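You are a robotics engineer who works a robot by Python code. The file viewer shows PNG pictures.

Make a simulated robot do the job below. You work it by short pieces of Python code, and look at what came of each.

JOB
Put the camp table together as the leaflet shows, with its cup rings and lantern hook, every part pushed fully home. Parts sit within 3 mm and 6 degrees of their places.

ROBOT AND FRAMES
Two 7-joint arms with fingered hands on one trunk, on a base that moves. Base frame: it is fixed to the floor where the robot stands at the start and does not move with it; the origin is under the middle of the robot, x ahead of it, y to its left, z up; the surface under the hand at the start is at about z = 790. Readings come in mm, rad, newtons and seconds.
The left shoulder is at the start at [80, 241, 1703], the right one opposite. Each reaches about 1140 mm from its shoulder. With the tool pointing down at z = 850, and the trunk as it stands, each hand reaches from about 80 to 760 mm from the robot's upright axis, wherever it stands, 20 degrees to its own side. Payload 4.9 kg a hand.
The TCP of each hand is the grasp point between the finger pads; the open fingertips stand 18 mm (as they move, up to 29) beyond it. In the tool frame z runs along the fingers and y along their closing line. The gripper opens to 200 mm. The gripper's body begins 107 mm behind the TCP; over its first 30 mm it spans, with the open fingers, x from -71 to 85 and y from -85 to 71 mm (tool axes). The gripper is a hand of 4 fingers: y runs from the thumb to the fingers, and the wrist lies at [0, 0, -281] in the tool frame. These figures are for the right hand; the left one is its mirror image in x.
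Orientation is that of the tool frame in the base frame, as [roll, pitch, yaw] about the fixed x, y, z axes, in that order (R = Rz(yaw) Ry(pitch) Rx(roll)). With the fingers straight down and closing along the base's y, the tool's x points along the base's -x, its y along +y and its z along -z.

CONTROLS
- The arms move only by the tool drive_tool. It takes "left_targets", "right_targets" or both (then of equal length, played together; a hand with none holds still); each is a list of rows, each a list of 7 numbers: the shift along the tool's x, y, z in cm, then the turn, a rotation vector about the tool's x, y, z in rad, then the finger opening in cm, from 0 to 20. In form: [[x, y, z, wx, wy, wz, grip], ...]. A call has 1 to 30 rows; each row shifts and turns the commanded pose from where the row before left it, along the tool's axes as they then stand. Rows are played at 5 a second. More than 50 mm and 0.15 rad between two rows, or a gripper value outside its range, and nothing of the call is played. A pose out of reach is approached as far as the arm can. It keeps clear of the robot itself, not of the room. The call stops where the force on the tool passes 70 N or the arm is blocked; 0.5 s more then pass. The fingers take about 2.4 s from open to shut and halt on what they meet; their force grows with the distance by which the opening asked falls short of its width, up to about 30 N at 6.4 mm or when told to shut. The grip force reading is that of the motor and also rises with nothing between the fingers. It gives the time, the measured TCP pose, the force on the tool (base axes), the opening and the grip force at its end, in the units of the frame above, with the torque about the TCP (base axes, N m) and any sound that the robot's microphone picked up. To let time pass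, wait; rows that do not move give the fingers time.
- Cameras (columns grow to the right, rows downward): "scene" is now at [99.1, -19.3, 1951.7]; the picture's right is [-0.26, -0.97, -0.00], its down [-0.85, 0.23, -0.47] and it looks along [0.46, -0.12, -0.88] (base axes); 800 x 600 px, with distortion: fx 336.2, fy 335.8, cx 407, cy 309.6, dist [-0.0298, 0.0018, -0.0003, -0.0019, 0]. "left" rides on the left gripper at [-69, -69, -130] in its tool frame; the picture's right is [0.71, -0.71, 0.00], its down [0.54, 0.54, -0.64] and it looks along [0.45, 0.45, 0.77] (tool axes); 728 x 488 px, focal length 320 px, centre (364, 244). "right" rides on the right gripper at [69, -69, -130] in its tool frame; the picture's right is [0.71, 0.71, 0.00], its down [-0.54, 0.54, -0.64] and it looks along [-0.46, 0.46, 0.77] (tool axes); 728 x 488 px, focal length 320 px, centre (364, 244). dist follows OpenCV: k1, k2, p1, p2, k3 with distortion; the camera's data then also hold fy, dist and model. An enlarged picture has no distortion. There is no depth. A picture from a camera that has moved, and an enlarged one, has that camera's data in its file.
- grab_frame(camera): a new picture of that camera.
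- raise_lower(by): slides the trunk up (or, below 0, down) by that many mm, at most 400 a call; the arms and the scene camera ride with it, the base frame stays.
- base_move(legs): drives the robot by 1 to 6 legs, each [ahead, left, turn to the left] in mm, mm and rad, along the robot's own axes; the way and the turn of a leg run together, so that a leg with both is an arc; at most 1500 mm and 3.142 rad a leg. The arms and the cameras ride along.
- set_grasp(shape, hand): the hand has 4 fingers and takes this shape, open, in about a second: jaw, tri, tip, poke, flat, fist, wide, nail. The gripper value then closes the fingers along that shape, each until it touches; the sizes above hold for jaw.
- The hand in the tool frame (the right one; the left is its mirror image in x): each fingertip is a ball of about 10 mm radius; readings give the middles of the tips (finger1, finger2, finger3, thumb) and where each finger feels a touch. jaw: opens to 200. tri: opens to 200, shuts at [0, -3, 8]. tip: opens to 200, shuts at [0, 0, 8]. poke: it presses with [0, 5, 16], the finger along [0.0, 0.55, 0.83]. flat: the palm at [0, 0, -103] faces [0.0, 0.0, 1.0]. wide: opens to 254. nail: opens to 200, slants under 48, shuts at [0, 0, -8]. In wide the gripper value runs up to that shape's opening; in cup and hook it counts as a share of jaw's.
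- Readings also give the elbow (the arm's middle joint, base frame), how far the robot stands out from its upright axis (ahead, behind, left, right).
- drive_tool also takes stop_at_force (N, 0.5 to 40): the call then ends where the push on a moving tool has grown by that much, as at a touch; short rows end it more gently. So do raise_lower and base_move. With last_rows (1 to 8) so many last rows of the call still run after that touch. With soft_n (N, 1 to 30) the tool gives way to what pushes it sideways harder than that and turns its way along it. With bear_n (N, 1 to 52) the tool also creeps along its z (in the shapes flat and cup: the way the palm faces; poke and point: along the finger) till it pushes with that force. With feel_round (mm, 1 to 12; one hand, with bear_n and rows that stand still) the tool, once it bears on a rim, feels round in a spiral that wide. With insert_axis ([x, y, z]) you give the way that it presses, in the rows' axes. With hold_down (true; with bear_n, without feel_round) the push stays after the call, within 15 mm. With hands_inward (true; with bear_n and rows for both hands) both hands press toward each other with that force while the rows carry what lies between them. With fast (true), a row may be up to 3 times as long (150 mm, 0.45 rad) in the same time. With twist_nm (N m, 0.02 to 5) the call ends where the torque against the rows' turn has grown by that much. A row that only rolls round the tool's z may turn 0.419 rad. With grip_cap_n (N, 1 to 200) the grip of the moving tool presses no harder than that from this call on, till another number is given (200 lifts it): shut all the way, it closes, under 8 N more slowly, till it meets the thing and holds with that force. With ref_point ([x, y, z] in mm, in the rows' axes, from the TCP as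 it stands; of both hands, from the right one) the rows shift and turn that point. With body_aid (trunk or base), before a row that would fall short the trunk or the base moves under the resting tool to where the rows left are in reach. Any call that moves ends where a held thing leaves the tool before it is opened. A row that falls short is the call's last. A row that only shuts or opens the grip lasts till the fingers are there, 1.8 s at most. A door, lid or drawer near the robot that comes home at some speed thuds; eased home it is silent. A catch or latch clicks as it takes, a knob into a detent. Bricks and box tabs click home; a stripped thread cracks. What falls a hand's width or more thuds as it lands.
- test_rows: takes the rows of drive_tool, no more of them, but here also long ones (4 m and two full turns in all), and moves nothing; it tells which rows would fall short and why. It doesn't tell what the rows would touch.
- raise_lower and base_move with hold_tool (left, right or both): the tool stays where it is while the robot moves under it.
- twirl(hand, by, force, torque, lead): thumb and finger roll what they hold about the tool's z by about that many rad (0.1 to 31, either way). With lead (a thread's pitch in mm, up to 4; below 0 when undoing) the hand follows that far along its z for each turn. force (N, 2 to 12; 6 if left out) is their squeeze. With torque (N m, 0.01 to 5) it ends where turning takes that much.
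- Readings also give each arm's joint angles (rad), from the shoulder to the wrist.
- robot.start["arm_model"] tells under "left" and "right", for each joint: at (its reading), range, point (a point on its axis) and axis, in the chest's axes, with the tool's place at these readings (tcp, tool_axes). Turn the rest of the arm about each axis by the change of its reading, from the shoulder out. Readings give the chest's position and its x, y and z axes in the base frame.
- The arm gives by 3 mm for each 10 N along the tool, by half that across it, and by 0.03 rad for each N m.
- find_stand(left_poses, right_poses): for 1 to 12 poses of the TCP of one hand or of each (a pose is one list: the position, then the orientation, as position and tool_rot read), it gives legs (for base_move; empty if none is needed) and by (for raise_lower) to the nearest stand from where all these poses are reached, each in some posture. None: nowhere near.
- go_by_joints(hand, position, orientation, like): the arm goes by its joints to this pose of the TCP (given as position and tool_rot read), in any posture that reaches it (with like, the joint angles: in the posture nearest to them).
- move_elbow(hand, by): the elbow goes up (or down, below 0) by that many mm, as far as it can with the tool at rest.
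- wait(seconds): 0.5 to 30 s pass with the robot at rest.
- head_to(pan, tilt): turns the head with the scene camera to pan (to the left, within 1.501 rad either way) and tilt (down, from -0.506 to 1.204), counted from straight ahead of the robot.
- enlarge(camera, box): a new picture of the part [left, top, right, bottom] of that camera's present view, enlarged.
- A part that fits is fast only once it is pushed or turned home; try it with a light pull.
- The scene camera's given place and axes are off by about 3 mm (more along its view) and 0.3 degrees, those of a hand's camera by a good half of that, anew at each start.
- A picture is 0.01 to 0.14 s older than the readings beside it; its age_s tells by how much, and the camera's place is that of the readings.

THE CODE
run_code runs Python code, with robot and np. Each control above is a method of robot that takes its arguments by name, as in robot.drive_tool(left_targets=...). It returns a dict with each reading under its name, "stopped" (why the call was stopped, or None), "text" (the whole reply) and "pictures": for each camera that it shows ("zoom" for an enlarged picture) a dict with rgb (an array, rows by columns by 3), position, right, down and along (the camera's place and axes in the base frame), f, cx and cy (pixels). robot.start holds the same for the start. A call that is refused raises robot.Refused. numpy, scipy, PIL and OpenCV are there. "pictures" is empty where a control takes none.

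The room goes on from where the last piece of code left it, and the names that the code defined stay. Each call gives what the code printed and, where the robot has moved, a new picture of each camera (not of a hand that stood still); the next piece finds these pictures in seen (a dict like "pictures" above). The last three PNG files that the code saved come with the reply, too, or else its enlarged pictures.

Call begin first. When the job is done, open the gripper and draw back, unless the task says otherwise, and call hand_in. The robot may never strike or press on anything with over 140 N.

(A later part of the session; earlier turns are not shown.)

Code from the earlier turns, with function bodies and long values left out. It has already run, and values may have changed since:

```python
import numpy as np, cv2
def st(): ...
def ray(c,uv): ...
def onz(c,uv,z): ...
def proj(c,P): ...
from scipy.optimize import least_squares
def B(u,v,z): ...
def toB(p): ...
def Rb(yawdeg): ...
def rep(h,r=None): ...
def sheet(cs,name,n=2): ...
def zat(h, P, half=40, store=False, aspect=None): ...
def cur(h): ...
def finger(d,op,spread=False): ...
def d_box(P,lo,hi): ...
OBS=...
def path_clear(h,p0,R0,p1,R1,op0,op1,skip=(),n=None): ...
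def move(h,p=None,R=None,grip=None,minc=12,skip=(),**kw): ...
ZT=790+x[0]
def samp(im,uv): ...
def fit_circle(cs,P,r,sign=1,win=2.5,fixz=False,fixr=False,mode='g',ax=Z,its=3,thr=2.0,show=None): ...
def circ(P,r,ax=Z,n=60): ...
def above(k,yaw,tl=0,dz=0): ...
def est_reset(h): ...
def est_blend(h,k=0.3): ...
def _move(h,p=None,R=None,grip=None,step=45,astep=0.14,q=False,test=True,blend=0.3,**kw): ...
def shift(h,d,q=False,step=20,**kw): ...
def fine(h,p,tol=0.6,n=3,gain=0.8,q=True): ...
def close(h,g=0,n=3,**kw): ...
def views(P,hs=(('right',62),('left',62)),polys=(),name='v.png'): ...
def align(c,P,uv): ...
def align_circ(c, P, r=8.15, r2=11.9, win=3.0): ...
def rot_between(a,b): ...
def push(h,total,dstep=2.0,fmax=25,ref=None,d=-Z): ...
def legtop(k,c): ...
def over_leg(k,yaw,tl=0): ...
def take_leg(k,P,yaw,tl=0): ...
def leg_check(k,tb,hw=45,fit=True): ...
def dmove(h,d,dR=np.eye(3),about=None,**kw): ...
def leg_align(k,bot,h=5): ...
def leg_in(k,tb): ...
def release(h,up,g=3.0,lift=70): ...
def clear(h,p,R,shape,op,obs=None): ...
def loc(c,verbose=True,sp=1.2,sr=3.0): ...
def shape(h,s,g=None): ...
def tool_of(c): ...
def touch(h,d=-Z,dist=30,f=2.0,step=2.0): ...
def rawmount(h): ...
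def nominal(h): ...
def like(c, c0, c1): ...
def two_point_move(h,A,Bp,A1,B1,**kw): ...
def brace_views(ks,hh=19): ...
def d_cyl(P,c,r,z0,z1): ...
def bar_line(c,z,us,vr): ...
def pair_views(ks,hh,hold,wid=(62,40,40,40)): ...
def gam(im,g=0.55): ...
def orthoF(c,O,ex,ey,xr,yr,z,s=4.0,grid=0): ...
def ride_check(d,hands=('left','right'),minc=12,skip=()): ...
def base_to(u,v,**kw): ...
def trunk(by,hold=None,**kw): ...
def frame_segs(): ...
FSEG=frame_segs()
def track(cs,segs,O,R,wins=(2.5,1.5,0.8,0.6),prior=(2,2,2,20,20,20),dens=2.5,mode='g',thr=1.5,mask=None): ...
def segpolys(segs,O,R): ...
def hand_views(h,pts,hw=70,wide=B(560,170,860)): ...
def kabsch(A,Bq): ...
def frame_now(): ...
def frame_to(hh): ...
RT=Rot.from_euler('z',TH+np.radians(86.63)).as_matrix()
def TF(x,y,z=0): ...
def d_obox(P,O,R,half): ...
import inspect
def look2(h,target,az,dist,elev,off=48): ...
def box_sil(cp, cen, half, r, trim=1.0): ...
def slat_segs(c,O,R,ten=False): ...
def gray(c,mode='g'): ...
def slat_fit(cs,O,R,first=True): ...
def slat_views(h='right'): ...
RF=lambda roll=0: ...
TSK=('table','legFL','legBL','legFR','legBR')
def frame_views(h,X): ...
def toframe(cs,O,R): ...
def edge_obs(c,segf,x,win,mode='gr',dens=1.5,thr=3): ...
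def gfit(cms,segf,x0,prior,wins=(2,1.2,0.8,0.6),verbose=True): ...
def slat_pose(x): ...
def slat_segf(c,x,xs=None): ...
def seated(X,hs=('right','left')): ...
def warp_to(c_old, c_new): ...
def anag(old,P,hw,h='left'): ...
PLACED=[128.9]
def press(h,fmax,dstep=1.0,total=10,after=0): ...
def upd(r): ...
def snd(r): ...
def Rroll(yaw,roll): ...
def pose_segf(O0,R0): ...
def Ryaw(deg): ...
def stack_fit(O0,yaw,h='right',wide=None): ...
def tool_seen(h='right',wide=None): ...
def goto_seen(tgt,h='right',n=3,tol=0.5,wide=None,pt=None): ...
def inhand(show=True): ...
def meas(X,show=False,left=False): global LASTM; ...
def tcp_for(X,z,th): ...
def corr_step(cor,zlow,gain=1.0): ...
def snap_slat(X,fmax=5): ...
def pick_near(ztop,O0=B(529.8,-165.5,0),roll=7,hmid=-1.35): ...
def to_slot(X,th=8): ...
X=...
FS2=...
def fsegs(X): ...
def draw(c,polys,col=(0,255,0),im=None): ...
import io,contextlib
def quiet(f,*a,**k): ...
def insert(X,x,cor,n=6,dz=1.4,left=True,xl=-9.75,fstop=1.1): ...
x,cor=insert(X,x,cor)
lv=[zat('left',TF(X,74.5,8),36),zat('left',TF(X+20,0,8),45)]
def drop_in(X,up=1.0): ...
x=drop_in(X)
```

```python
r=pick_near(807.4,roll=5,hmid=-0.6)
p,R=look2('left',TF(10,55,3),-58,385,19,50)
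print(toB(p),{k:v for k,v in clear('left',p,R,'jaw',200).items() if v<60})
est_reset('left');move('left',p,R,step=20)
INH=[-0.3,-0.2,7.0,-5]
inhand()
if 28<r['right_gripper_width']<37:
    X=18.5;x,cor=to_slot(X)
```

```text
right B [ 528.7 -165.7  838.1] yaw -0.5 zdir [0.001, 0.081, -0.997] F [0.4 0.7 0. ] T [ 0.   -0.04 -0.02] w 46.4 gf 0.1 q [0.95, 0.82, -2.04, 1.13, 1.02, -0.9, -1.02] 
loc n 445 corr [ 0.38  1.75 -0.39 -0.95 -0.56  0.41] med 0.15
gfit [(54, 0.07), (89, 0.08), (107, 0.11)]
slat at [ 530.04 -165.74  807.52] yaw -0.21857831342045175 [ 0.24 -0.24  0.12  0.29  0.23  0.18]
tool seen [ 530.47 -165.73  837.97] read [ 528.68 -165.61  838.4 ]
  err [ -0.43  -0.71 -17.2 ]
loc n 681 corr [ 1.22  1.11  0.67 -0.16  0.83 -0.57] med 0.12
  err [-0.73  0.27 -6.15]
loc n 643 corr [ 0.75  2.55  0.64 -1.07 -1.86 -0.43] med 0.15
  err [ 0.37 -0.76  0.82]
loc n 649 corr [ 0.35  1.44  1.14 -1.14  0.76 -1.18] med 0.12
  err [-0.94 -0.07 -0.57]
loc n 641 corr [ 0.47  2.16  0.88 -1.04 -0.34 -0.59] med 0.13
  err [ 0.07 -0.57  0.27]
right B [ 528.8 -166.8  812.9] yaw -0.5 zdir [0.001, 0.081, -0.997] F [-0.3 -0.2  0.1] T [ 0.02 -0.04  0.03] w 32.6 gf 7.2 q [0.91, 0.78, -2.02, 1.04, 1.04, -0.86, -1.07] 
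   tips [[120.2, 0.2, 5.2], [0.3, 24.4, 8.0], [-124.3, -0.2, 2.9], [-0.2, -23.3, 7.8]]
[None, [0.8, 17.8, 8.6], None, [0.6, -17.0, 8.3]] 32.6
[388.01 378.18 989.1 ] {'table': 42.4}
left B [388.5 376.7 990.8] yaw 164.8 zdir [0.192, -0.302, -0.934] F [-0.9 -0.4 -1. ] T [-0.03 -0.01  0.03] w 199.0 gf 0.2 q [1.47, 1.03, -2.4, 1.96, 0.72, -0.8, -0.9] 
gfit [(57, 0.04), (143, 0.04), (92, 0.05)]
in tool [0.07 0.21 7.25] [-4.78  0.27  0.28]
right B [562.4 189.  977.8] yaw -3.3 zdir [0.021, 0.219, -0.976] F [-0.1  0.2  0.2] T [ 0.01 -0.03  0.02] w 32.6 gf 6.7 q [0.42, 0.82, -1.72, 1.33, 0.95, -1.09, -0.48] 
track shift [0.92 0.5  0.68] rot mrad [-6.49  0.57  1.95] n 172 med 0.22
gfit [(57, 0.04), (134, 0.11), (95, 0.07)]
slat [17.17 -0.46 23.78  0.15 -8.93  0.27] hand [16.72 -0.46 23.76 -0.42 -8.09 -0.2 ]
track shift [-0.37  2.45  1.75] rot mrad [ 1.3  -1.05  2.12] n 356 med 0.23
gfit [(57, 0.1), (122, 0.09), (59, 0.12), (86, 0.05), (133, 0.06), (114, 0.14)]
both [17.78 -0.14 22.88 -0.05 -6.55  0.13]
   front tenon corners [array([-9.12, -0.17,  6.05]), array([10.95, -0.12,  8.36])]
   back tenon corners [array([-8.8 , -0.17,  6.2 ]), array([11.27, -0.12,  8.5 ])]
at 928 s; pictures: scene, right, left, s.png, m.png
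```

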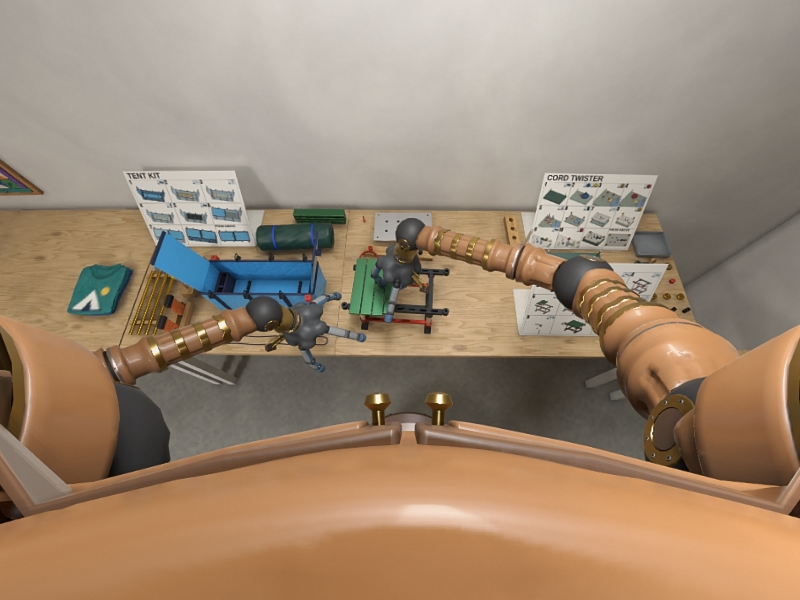

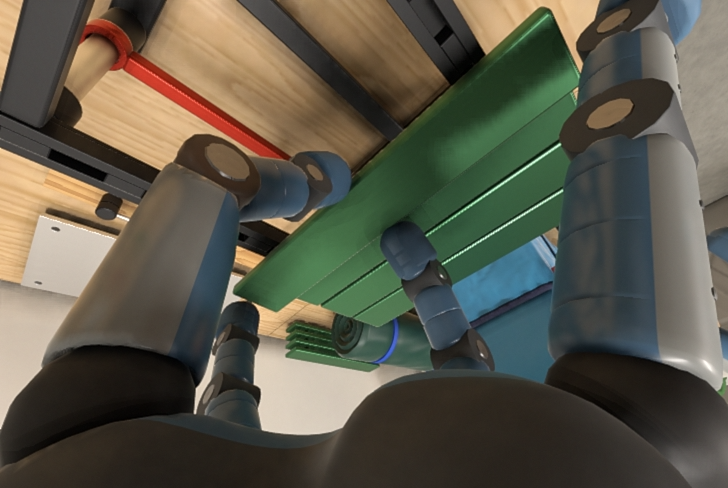

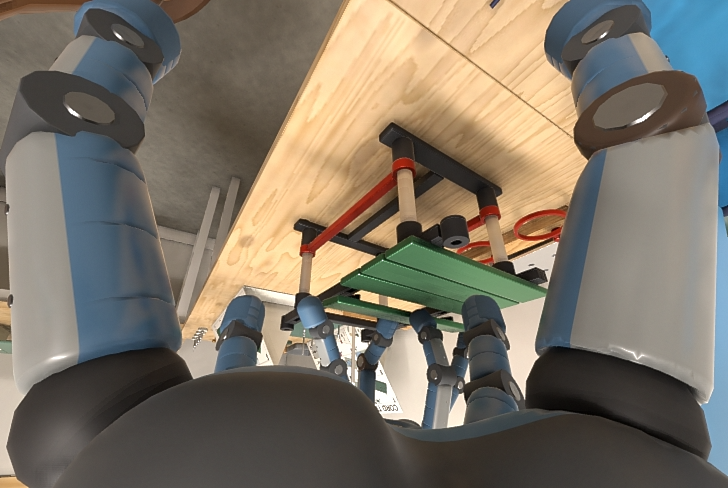

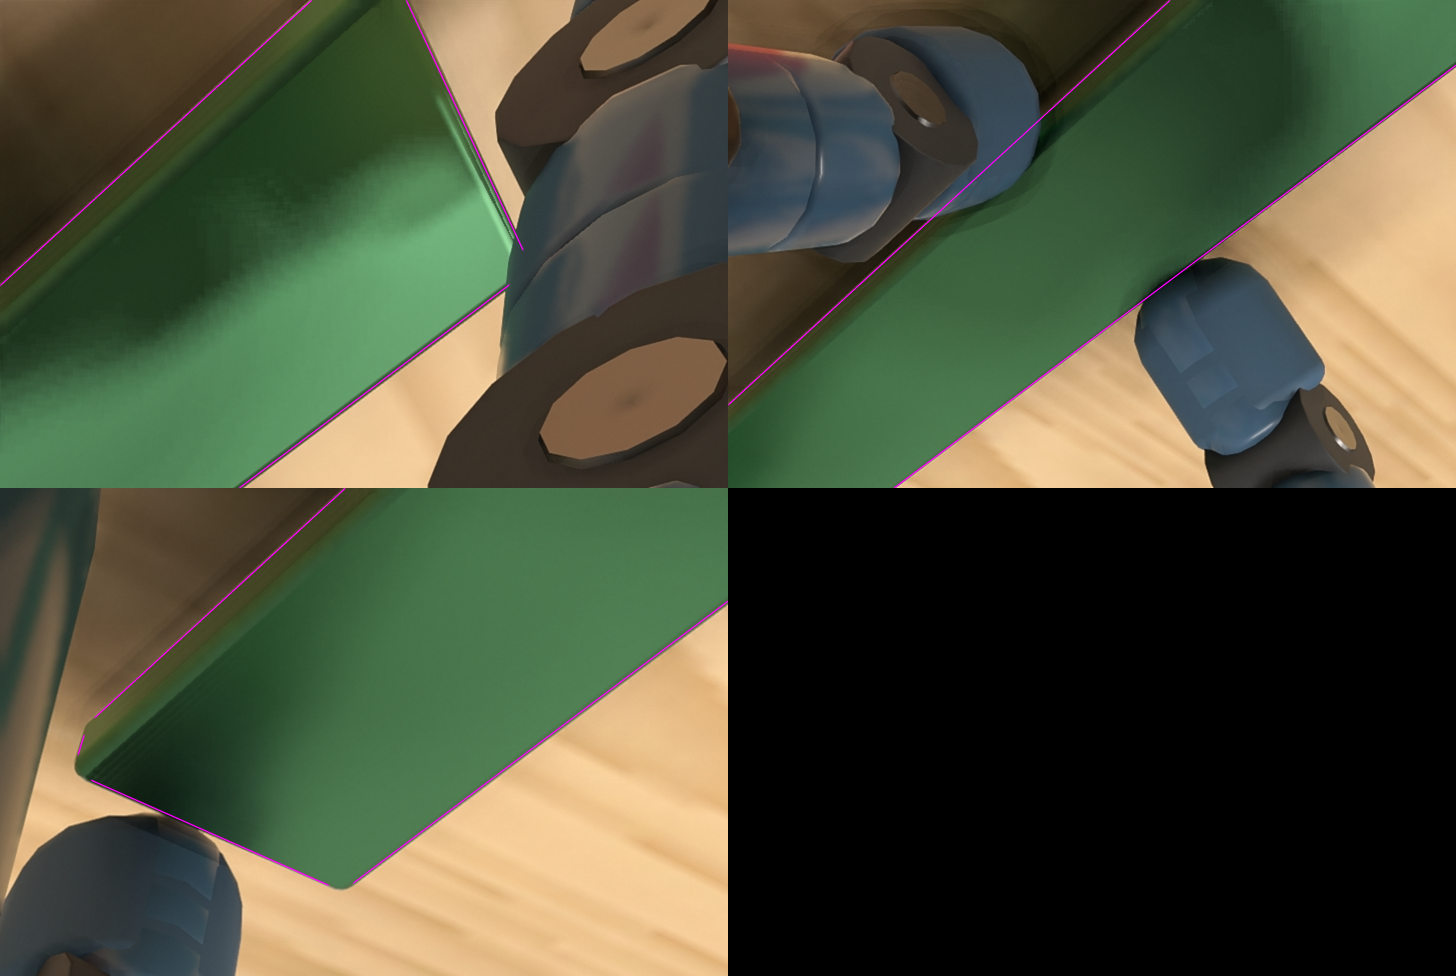

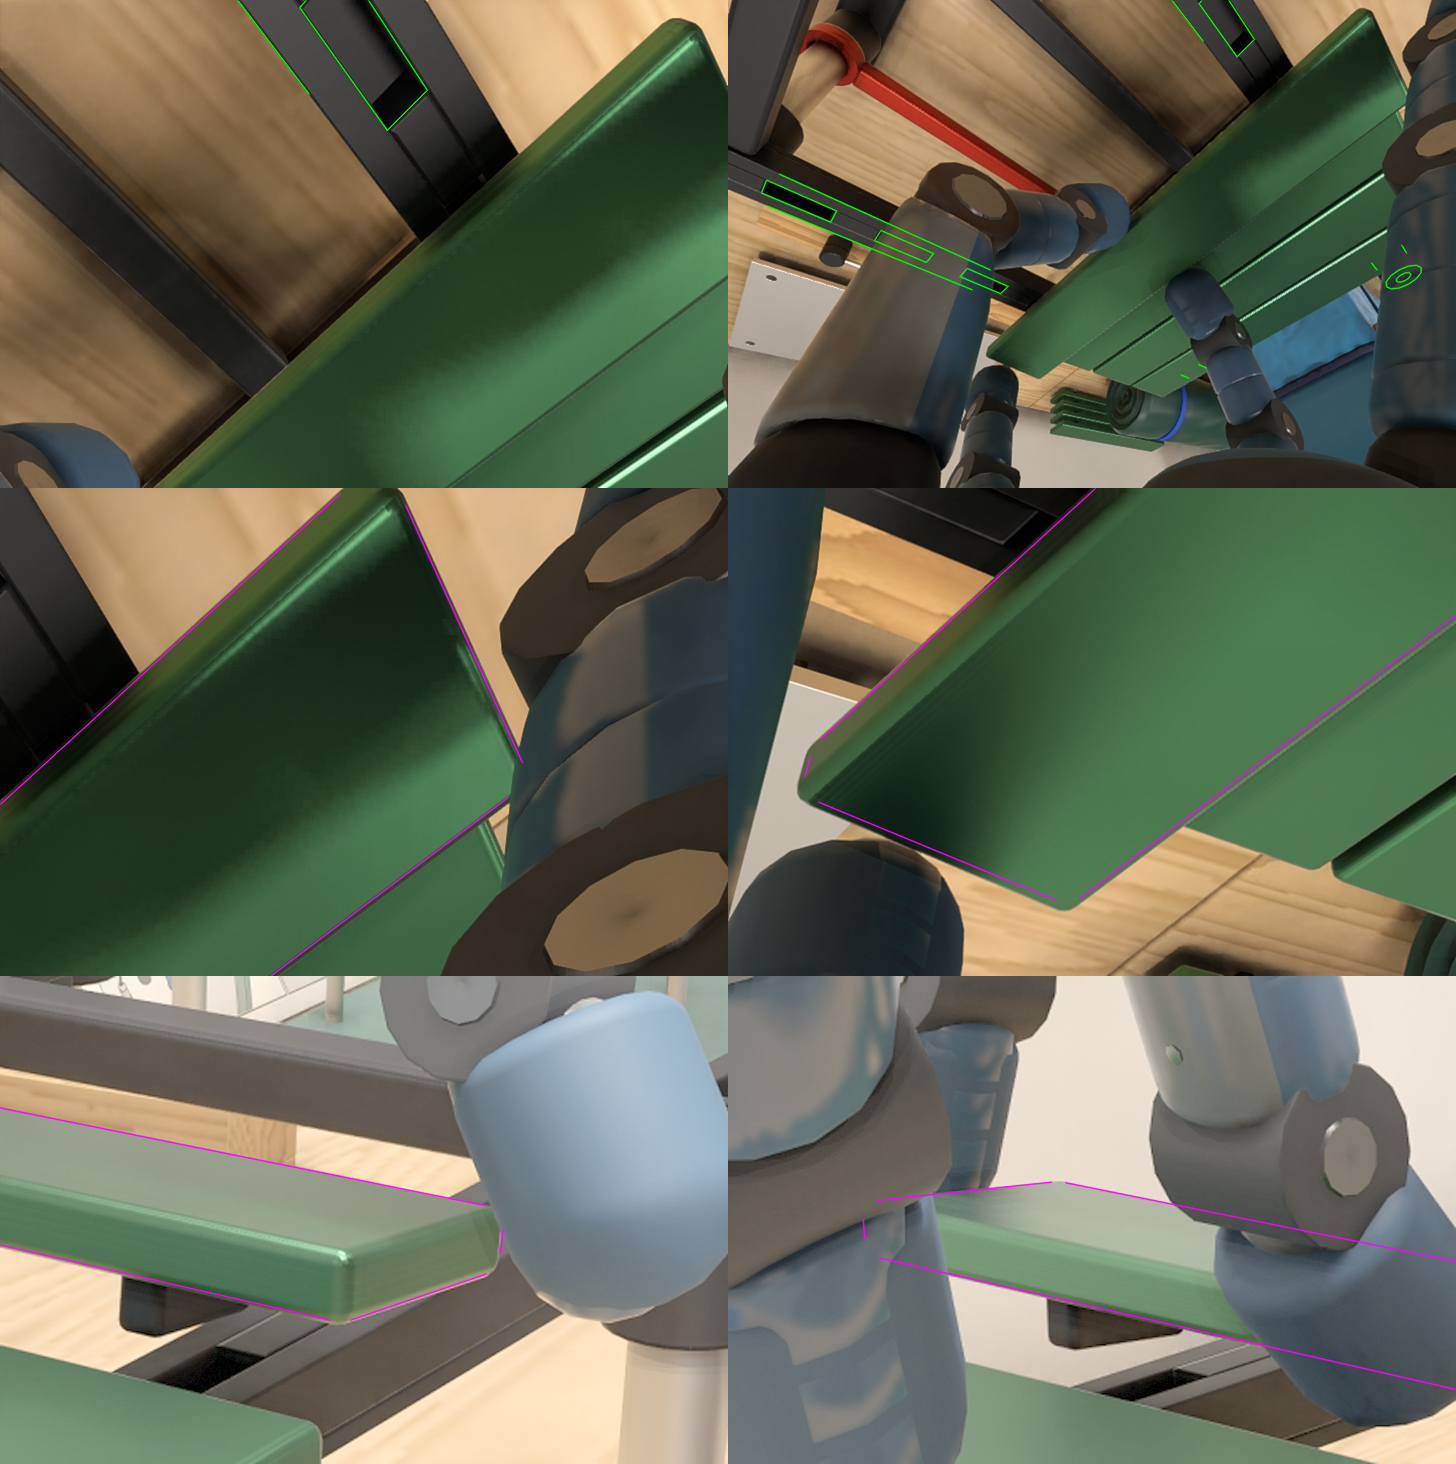

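```python
corr_step(cor,1.5)
x,cor=meas(X,False,True)
x,cor=insert(X,x,cor,dz=1.2,fstop=0.6)
lv=[zat('left',TF(X,74.5,8),36),zat('left',TF(X+20,0,8),45)]
sheet([gam(c['rgb'])[::-1,::-1] for c in lv],'a.png')
```

```text
shift [-0.79  0.15 -4.55]
track shift [-0.54 -1.63  0.54] rot mrad [-0.89  2.75  5.38] n 179 med 0.19
gfit [(55, 0.03), (129, 0.07), (95, 0.05)]
slat [15.97 -0.25 18.27 -0.06 -8.79  0.13] hand [15.43 -0.33 18.34 -0.52 -7.77 -0.28]
track shift [0.28 1.74 1.39] rot mrad [ 0.18 -0.7   0.4 ] n 367 med 0.26
gfit [(56, 0.17), (137, 0.22), (96, 0.13), (91, 0.07), (136, 0.04), (115, 0.12)]
both [16.07 -0.27 18.25 -0.03 -6.65  0.11]
   front tenon corners [array([-10.78,  -0.3 ,   1.43]), array([ 9.28, -0.26,  3.77])]
   back tenon corners [array([-10.51,  -0.3 ,   1.53]), array([ 9.56, -0.26,  3.87])]
d [ 0.63  0.13 -1.2 ] F [-0.1  0.4  0.2] low [-10.19  -0.46   0.59] [-10.31  -0.46   0.67] high z [2.92 3.  ] roll -6.6
d [ 0.35  0.26 -1.2 ] F [ 0.2 -0.3 -0.6] low [-9.95  0.36 -0.43] [-9.97  0.36 -0.6 ] high z [1.89 1.73] roll -6.6
d [ 0.15 -0.32 -1.2 ] F [-0.2  0.1  0.2] low [-10.97  -0.22  -0.76] [-10.16  -0.21  -2.44] high z [ 1.54 -0.14] roll -6.5
d [ 0.57  0.05 -1.2 ] F [-0.1 -0.3 -0.3] low [-9.71 -0.37 -2.78] [-9.27 -0.37 -2.56] high z [-0.46 -0.24] roll -6.6
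d [-0.18  0.17 -1.2 ] F [ 0.1 -0.6  2.4] low [-8.7   0.09 -2.55] [-9.79  0.11 -4.13] high z [-0.14 -1.72] roll -6.8
at 935 s; pictures: scene, right, a.png
```

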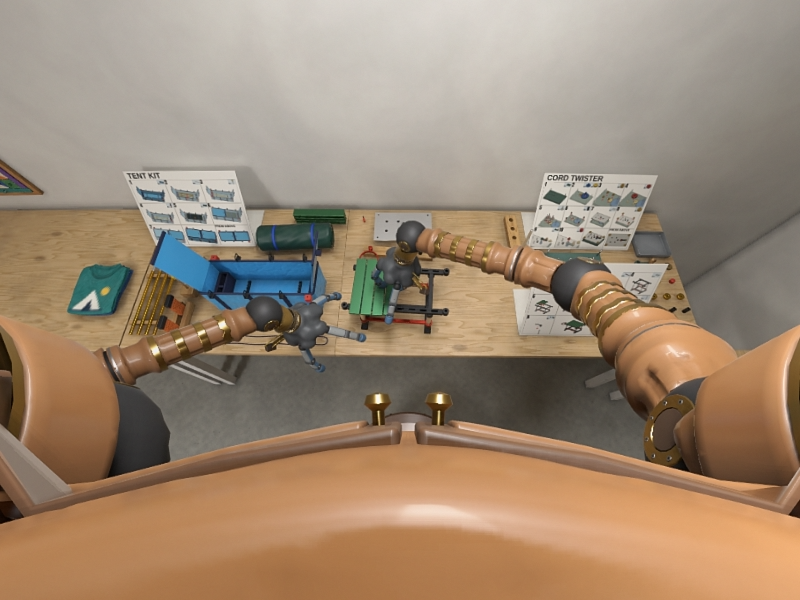

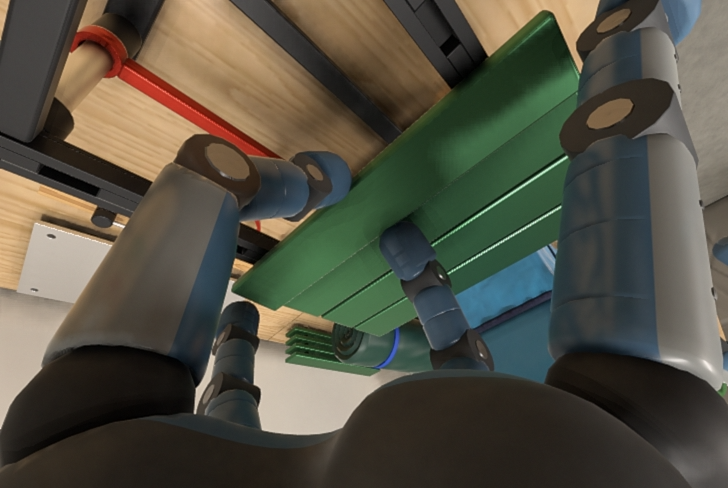

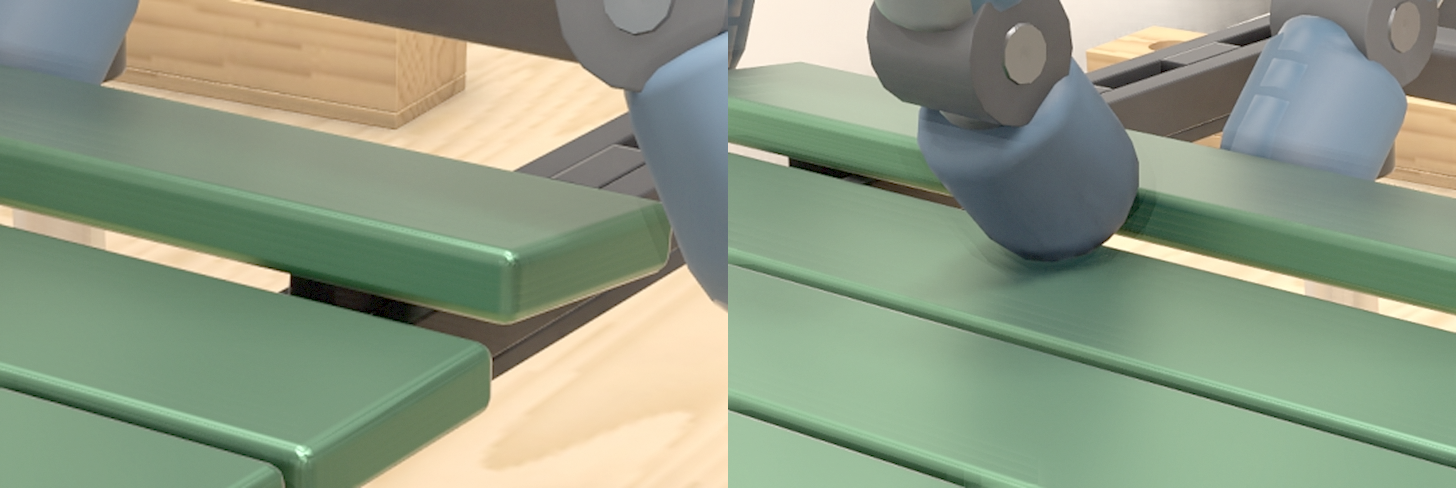

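```python
shift('right',RT@[-0.5,0,0.5],step=3,q=True);st()
x,cor=meas(X,False,True)
x=drop_in(X,0.0)
if x[2]<8.8 and abs(x[4])<1.5 and abs(x[3])<0.6:
    if snap_slat(X): PLACED.append(X)
print(PLACED)
```

```text
track shift [-0.55  0.34  0.47] rot mrad [0.37 4.38 3.54] n 192 med 0.17
gfit [(58, 0.04), (127, 0.07), (93, 0.05)]
slat [17.26 -0.03 13.24 -0.24 -8.62 -0.17] hand [16.58  0.02 13.34 -0.65 -7.94 -0.26]
track shift [0.87 0.98 1.13] rot mrad [-1.03 -2.66 -0.4 ] n 353 med 0.22
gfit [(58, 0.1), (141, 0.2), (94, 0.17), (90, 0.06), (139, 0.04), (109, 0.11)]
both [17.13 -0.21 13.51 -0.01 -6.62 -0.09]
   front tenon corners [array([-9.47, -0.2 , -3.26]), array([10.6 , -0.23, -0.93])]
   back tenon corners [array([-9.71, -0.2 , -3.24]), array([10.35, -0.23, -0.91])]
right B [561.6 187.1 967.7] yaw -3.2 zdir [0.019, 0.22, -0.975] F [0.3 0.4 0.9] T [ 0.01 -0.04  0.  ] w 40.8 gf 0.1 q [0.42, 0.82, -1.73, 1.3, 0.96, -1.07, -0.48] 
   tips [[126.9, -0.1, 1.4], [0.0, 29.6, 8.2], [-122.0, 0.1, 3.8], [0.5, -29.4, 8.0]]
track shift [0.59 1.38 1.39] rot mrad [-0.38 -2.68  0.51] n 396 med 0.24
gfit [(80, 0.04), (109, 0.07), (71, 0.27)]
seated fit [18.66  0.11  8.04  0.15  0.69 -0.13]
right B [563.6 193.6 990.8] yaw -3.2 zdir [-0.002, 0.001, -1.0] F [ 0.  -0.1 -0.3] T [-0.03  0.01  0.04] w 18.6 gf 0.1 q [0.25, 0.89, -1.7, 1.25, 0.94, -1.27, -0.36] 
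   ## sound 944.7 heard: snap
right B [563.2 192.8 974.6] yaw -3.2 zdir [-0.001, 0.0, -1.0] F [-0.1 -0.4 -0.3] T [-0.03  0.02  0.02] w 4.6 gf 0.0 q [0.23, 0.88, -1.7, 1.21, 0.94, -1.25, -0.38] STOP:stopped in row 12 (right hand): the force on the tool changed by as much as was asked; the commanded pose now lies on the row's line, as far along as the tool got
at [19.83  0.25 27.44]
sounds [(944.7, 'heard: snap')]
[128.9, 92.1, 55.3, 18.5]
at 946 s; pictures: scene, right, a.png
```

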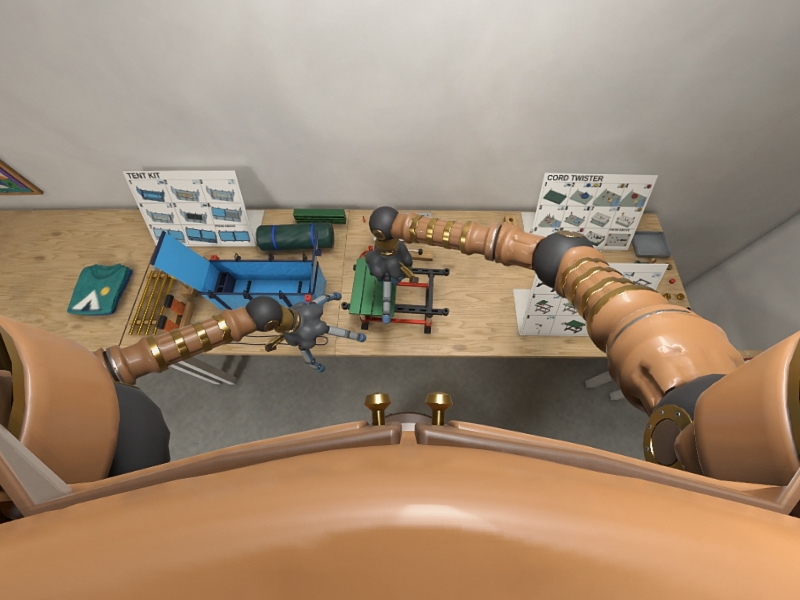

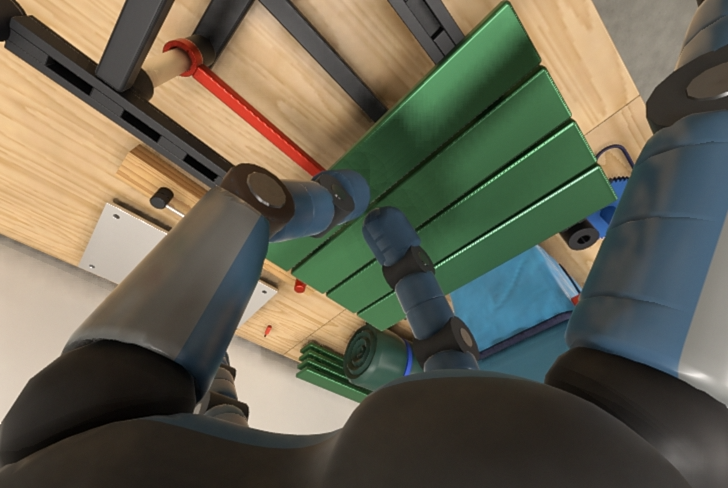

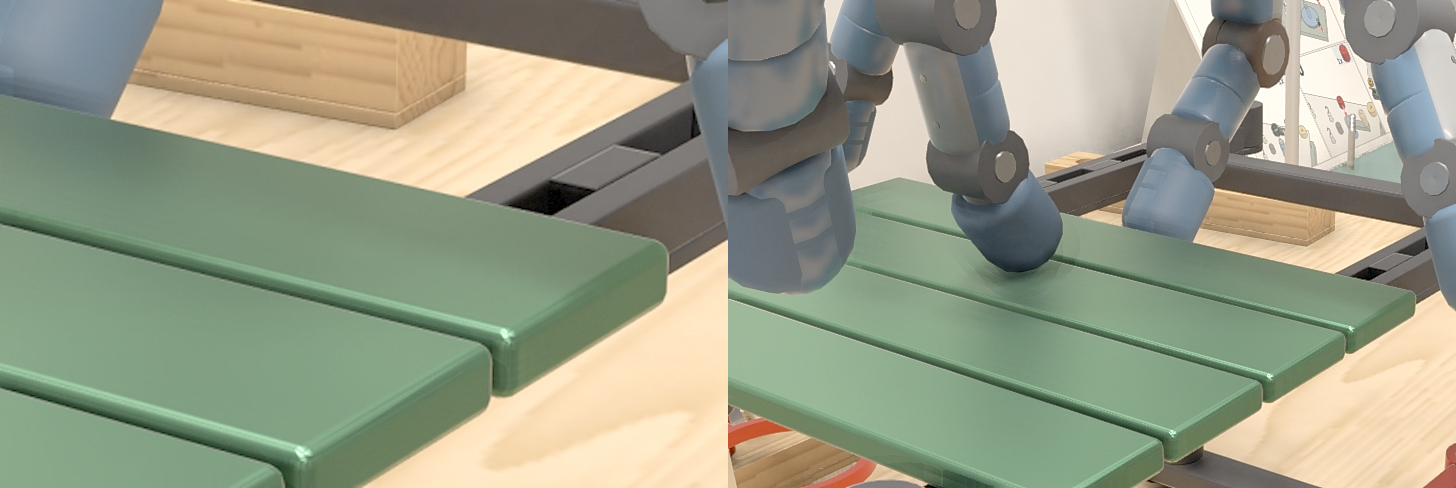

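```python
OBS['table']  # keep
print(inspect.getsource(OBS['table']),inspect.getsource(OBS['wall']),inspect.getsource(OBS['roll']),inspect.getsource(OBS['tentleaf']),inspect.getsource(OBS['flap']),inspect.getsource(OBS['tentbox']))
est_reset('right');est_reset('left')
shift('right',[0,0,60],step=20,q=True)
move('right',B(430,-70,1150),Rb(-3),grip=4.5,skip=TSK)
move('left',B(400,370,1100),None)
move('left',B(410,350,1220),Rb(180))
base_to(135,185)
st();rep('left');rep('right')
trunk(-170,'both')
r=st();rep('left');rep('right');print(r['chest position'],r['stands out'])
```

```text
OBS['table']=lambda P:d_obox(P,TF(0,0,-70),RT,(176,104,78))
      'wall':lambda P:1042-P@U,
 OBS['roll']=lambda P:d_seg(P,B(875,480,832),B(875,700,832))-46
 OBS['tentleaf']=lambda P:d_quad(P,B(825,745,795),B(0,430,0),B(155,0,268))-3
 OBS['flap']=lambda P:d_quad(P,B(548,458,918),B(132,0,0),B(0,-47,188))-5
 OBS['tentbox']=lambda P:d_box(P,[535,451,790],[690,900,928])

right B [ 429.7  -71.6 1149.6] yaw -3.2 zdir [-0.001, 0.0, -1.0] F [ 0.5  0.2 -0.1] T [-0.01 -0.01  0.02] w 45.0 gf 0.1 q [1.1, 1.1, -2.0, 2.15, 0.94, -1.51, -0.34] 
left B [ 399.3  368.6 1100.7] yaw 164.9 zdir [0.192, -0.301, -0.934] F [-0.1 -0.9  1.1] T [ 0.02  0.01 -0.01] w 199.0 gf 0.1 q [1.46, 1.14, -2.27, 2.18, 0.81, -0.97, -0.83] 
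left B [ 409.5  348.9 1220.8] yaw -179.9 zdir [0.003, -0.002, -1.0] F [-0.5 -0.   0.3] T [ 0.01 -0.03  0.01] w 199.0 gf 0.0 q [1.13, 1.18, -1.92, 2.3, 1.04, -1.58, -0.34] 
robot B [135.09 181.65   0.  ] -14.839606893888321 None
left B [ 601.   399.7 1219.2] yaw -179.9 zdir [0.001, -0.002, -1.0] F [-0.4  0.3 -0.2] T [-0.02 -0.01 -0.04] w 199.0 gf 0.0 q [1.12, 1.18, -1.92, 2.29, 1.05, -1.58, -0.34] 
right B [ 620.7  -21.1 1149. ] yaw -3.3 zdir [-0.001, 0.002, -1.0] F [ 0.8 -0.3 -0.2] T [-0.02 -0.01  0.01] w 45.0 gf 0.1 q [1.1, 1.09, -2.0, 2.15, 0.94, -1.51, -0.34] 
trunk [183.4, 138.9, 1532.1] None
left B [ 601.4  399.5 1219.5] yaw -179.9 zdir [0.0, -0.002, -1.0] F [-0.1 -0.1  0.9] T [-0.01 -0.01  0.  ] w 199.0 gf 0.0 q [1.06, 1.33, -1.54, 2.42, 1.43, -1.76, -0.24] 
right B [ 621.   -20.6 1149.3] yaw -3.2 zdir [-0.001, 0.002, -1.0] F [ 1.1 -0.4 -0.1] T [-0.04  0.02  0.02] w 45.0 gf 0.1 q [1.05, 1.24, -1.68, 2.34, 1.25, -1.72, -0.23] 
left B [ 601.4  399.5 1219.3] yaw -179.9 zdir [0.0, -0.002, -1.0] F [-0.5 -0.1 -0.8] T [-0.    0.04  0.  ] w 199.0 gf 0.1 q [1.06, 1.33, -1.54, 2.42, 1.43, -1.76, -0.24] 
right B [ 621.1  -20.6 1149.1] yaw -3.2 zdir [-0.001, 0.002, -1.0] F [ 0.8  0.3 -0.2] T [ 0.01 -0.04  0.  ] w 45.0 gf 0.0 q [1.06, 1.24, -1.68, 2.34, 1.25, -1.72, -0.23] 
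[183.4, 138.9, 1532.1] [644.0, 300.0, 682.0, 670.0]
at 958 s; pictures: scene, right, left
```

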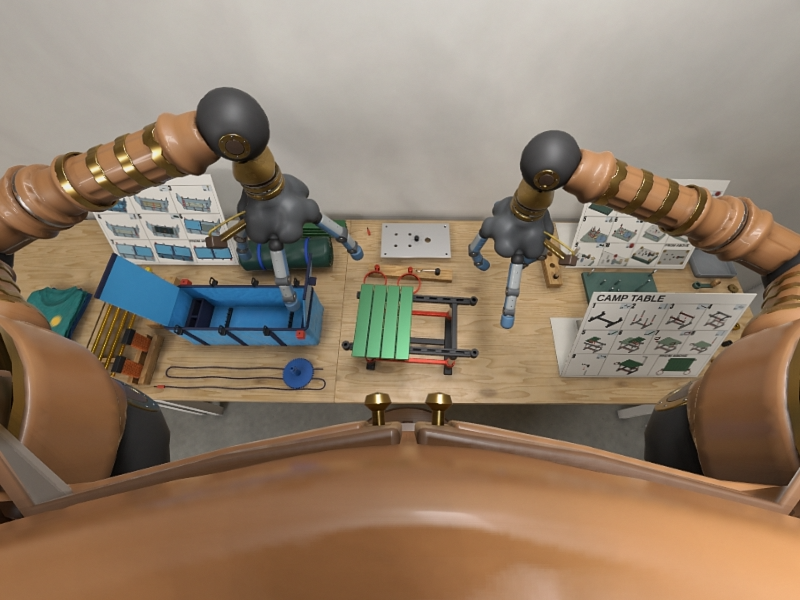

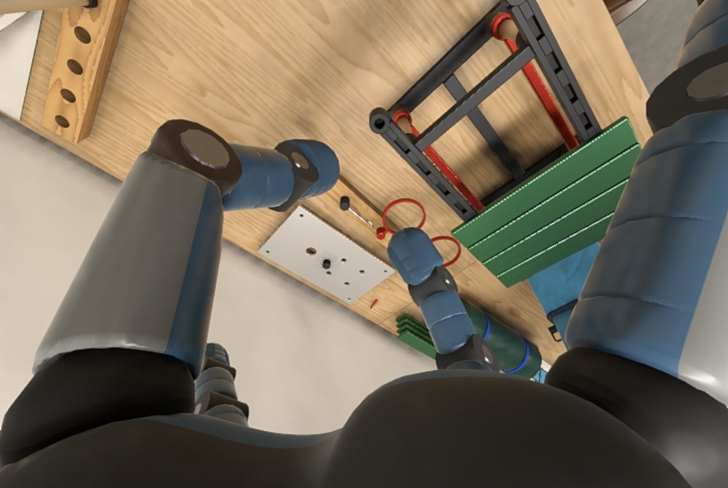

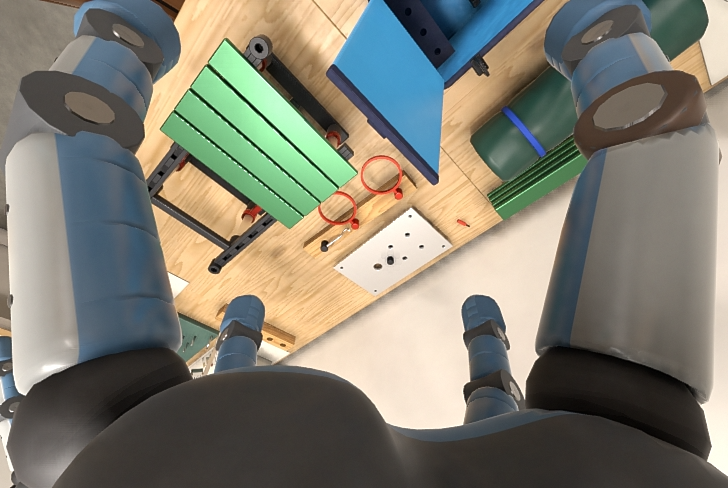

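```python
OBS['table']=lambda P:d_obox(P,TF(0,0,-69),RT,(176,105,78))
est_reset('left');shape('left','tip',4.5)
move('left',B(780,340,1170),Rb(225))
move('left',B(850,330,1060),Rb(270))
st()
c0=zat('left',B(850,300,ZT),250);c1=loc(c0)
VA=[like(zat('left',P,hw),c0,c1) for P,hw in ((B(965,420,825),50),(B(965,500,840),110))]+[c1]
move('left',B(900,400,1000),Rb(270));st()
c0=zat('left',B(850,330,ZT),300);c1=loc(c0)
VB=[like(zat('left',P,hw),c0,c1) for P,hw in ((B(965,420,825),70),(B(965,500,840),140))]+[c1]
sheet(VA[:2]+VB[:2],'a.png')
```

```text
left B [ 601.4  399.5 1219.1] yaw -179.9 zdir [0.0, -0.002, -1.0] F [ 0.4  0.  -0.5] T [ 0.   -0.01 -0.03] w 43.1 gf 0.1 q [1.06, 1.33, -1.54, 2.42, 1.43, -1.76, -0.24] 
   tips [[-144.5, -0.5, -10.3], [0.9, 32.5, 9.4], [145.5, 0.1, -13.2], [-0.5, -31.4, 7.8]]
left B [ 780.9  339.2 1170.2] yaw -135.0 zdir [-0.003, 0.003, -1.0] F [0.4 0.8 0.3] T [-0.02  0.01  0.01] w 44.0 gf 0.0 q [0.75, 1.32, -1.55, 1.89, 1.34, -1.67, 0.34] 
left B [ 850.   328.2 1061.4] yaw -89.8 zdir [-0.0, 0.001, -1.0] F [ 0.3 -0.4  0.5] T [-0.06  0.   -0.02] w 44.0 gf 0.0 q [0.64, 1.17, -1.56, 1.58, 1.17, -1.58, 0.94] 
loc n 25 corr [-0.83 -0.08  0.98 -0.48 -1.95 -2.64] med 0.11
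left B [901.3 399.6 999.8] yaw -90.1 zdir [0.001, -0.007, -1.0] F [ 0.3  0.4 -0.6] T [0.02 0.01 0.  ] w 44.0 gf 0.2 q [0.65, 1.14, -1.58, 1.35, 1.15, -1.46, 0.71] 
loc: no matches
at 968 s; pictures: scene, left, a.png
```

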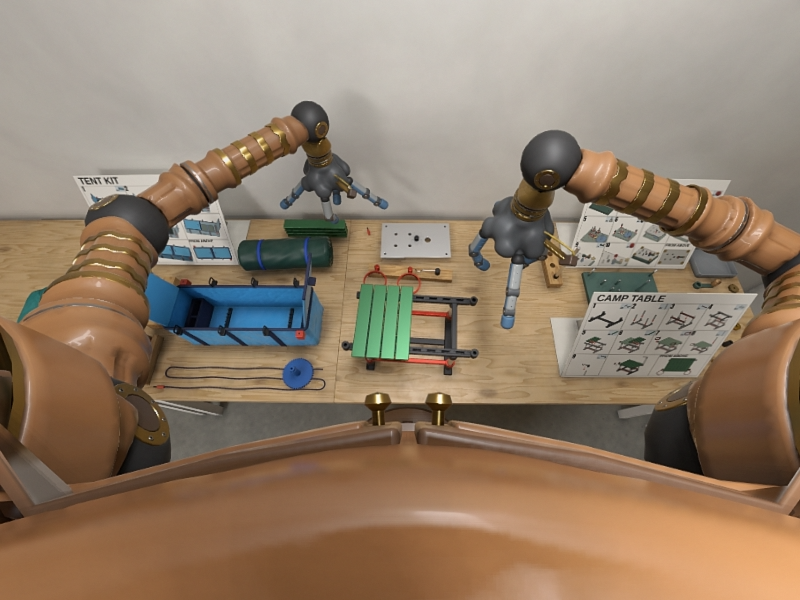

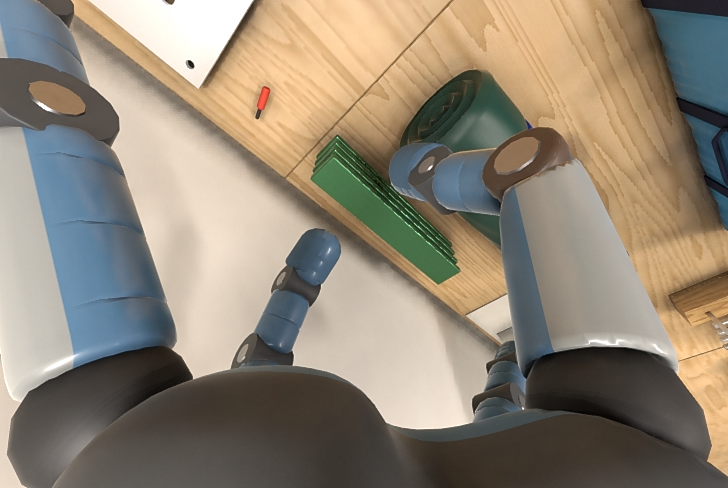

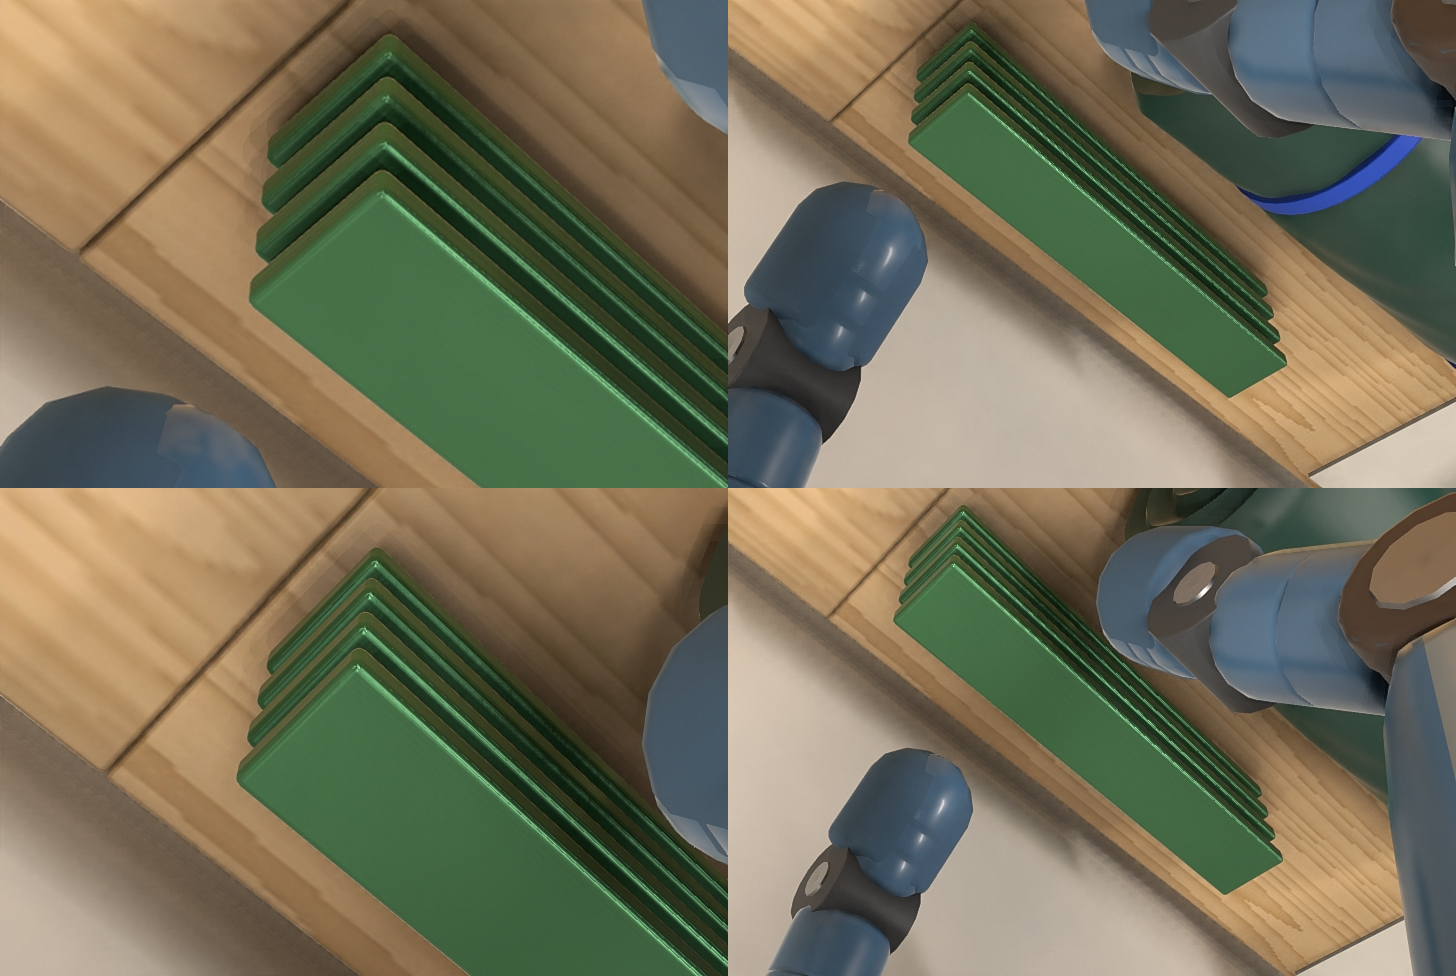

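```python
cB=VB[2];cA=VA[2]
cn=cur('left')
pts=[(311,180),(335,152),(459,271),(438,283)]
Pw=np.array([onz(cn,p,854) for p in pts]);print([toB(p).round(1) for p in Pw])
O0=Pw.mean(0);O0[2]=854.4
for cs in (VB[:2],VA[:2]):
    pf,segf=pose_segf(O0,Ryaw(90))
    x=gfit([(c,'gr') for c in cs],segf,np.zeros(6),(4,4,0.3,0.2,0.2,3),wins=(4,2.5,1.5,0.8,0.6));O,R=pf(x);print(toB(O),90+x[5],x)
    if cs[0] is VB[0]: FO,FY=O,90+x[5];imB=draw(cs[1],[np.array(s) for s in segf(cs[1],x)],(255,0,255))
print('pin',toB(onz(cn,(266,88),ZT+3)),toB(onz(cn,(257,118),ZT+2)),'plate corner',toB(onz(cn,(199,88),ZT+8)),toB(onz(cn,(254,0),ZT+8)),'edge',toB(onz(cn,(287,177),ZT)))
def cyl(u,z,r,v0,v1,dv=0):
    th=np.linspace(0,2*np.pi,40);out=[np.array([B(u+(dv if v==v1 else 0)+r*np.cos(t),v,z+r*np.sin(t)) for t in th]) for v in (v0,v1)]
    return out
pl=cyl(875,835,44,445,745)
sheet([imB,draw(cn,pl),draw(cA,pl),draw(zat('scene',B(900,550,830),100),pl)[:488,:728]],'a.png')
```

```text
[array([976.8, 402.1, 854. ]), array([939. , 399.6, 854. ]), array([946.2, 607.6, 854. ]), array([977.1, 606.8, 854. ])]
gfit [(121, 0.06), (284, 0.24)]
[960.22 504.44 855.24] 89.36034277142674 [ 0.42 -0.42  0.84 -0.41 -0.08 -0.64]
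gfit [(114, 0.12), (282, 0.2)]
[958.69 503.66 855.1 ] 89.49720483134051 [-0.36  1.11  0.7  -0.55  0.09 -0.5 ]
pin [960.37 322.8  794.41] [991.78 332.53 793.41] plate corner [1004.11  277.3   799.41] [908.4  277.67 799.41] edge [1026.44  395.52  791.41]
at 968 s; pictures: a.png
```

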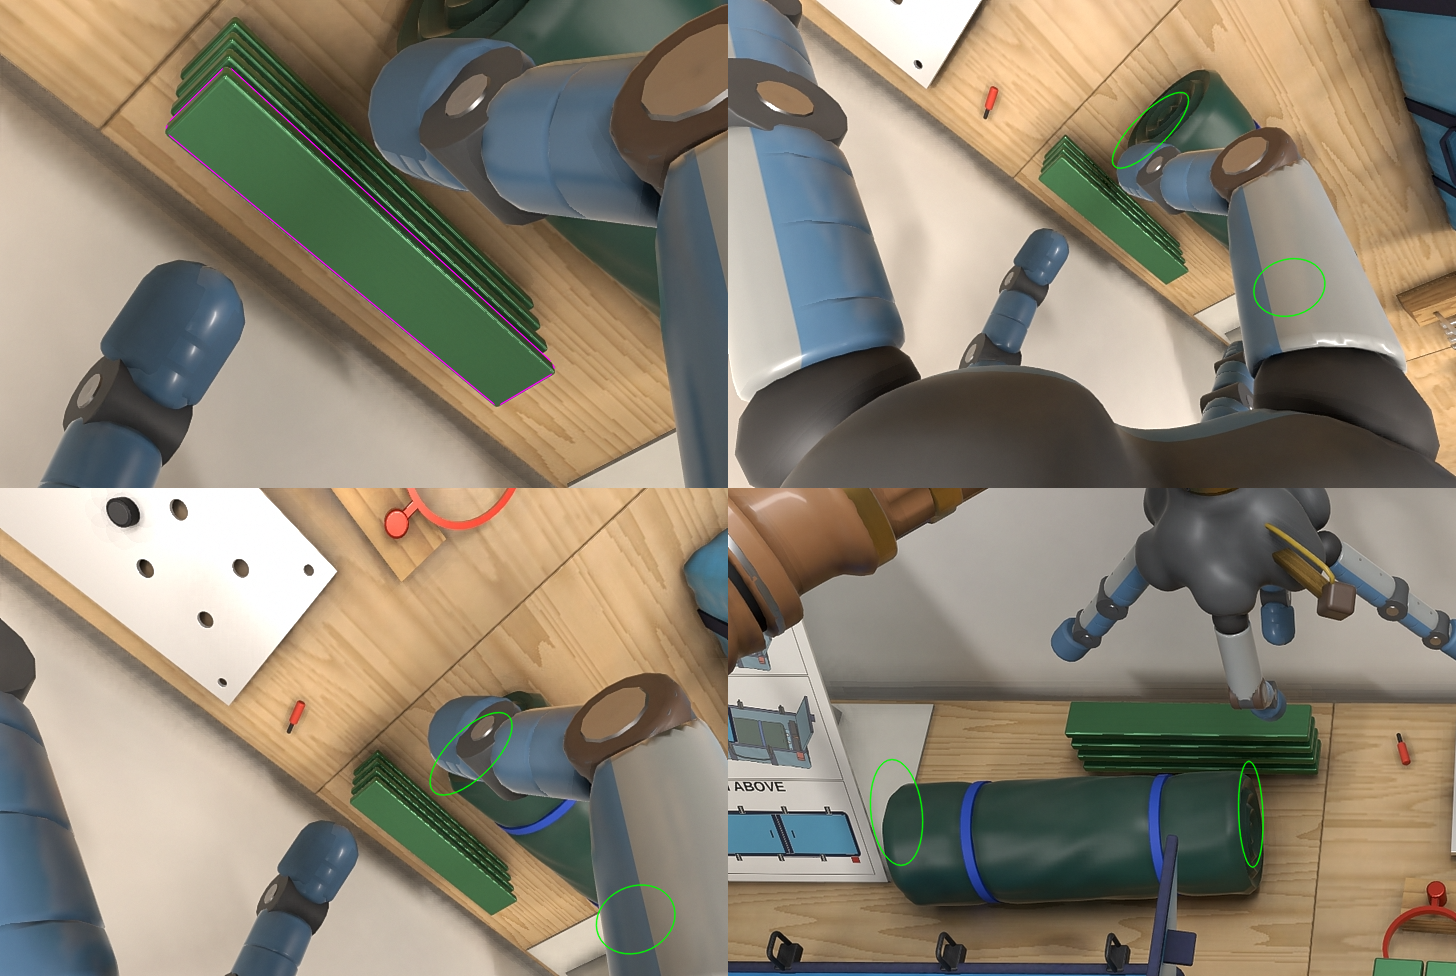

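```python
zs=zat('scene',B(900,550,830),100)
obs=[(zs,(472,284)),(zs,(232,295)),(zs,(492,409)),(zs,(202,417)),(VA[1],(512,190)),(VA[1],(712,350)),(VA[1],(412,115)),(VB[1],(532,220)),(VB[1],(660,312)),(cn,(492,77)),(cn,(528,122))]
def f(x):
    a=B(x[0],445,x[2]);d=B(x[1],745,x[2])-a;d/=np.linalg.norm(d);o=[]
    for c,uv in obs:
        r=ray(c,uv);n=np.cross(r,d);n/=np.linalg.norm(n);o.append(abs((c['p']-a)@n)-x[3])
    return np.r_[o,0.3*(x[2]-ZT-x[3])]
s=least_squares(f,[850,830,840,50]);print(s.x,s.fun.round(1))
RL=s.x
OBS['roll']=lambda P:d_cyl(P)
def d_cyl(P):
    a=B(RL[0],438,RL[2]);b=B(RL[1],750,RL[2]);L=np.linalg.norm(b-a);d=(b-a)/L;t=(P-a)@d
    rr=np.linalg.norm(P-a-np.outer(t,d),axis=1)-RL[3]-2;ax=np.maximum(-t,t-L)
    return np.where((rr>0)&(ax>0),np.hypot(rr,ax),np.maximum(rr,ax))
for roll in (0,5,10):
    for zt in (854.4,838.7,823,807.3):
        R=Rroll(-90.6,roll);p=B(959.5,504,zt-3.5)-R@[0,0,8]
        cl=clear('left',p,R,'tip',42);print(roll,zt,{k:v for k,v in cl.items() if v<40})
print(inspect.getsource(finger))
```

```text
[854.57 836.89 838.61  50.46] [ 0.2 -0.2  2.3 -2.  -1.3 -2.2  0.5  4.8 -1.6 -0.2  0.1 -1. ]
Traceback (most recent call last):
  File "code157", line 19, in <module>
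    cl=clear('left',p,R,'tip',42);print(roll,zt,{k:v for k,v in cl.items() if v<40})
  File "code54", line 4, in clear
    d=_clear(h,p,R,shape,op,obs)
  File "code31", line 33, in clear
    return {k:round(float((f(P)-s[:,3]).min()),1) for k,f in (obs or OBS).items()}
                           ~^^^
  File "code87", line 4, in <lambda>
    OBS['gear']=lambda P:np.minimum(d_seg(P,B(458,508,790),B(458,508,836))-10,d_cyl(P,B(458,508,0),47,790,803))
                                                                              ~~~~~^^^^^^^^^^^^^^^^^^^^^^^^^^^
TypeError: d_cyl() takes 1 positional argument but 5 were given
at 968 s; pictures: 2248_zoom.png
```

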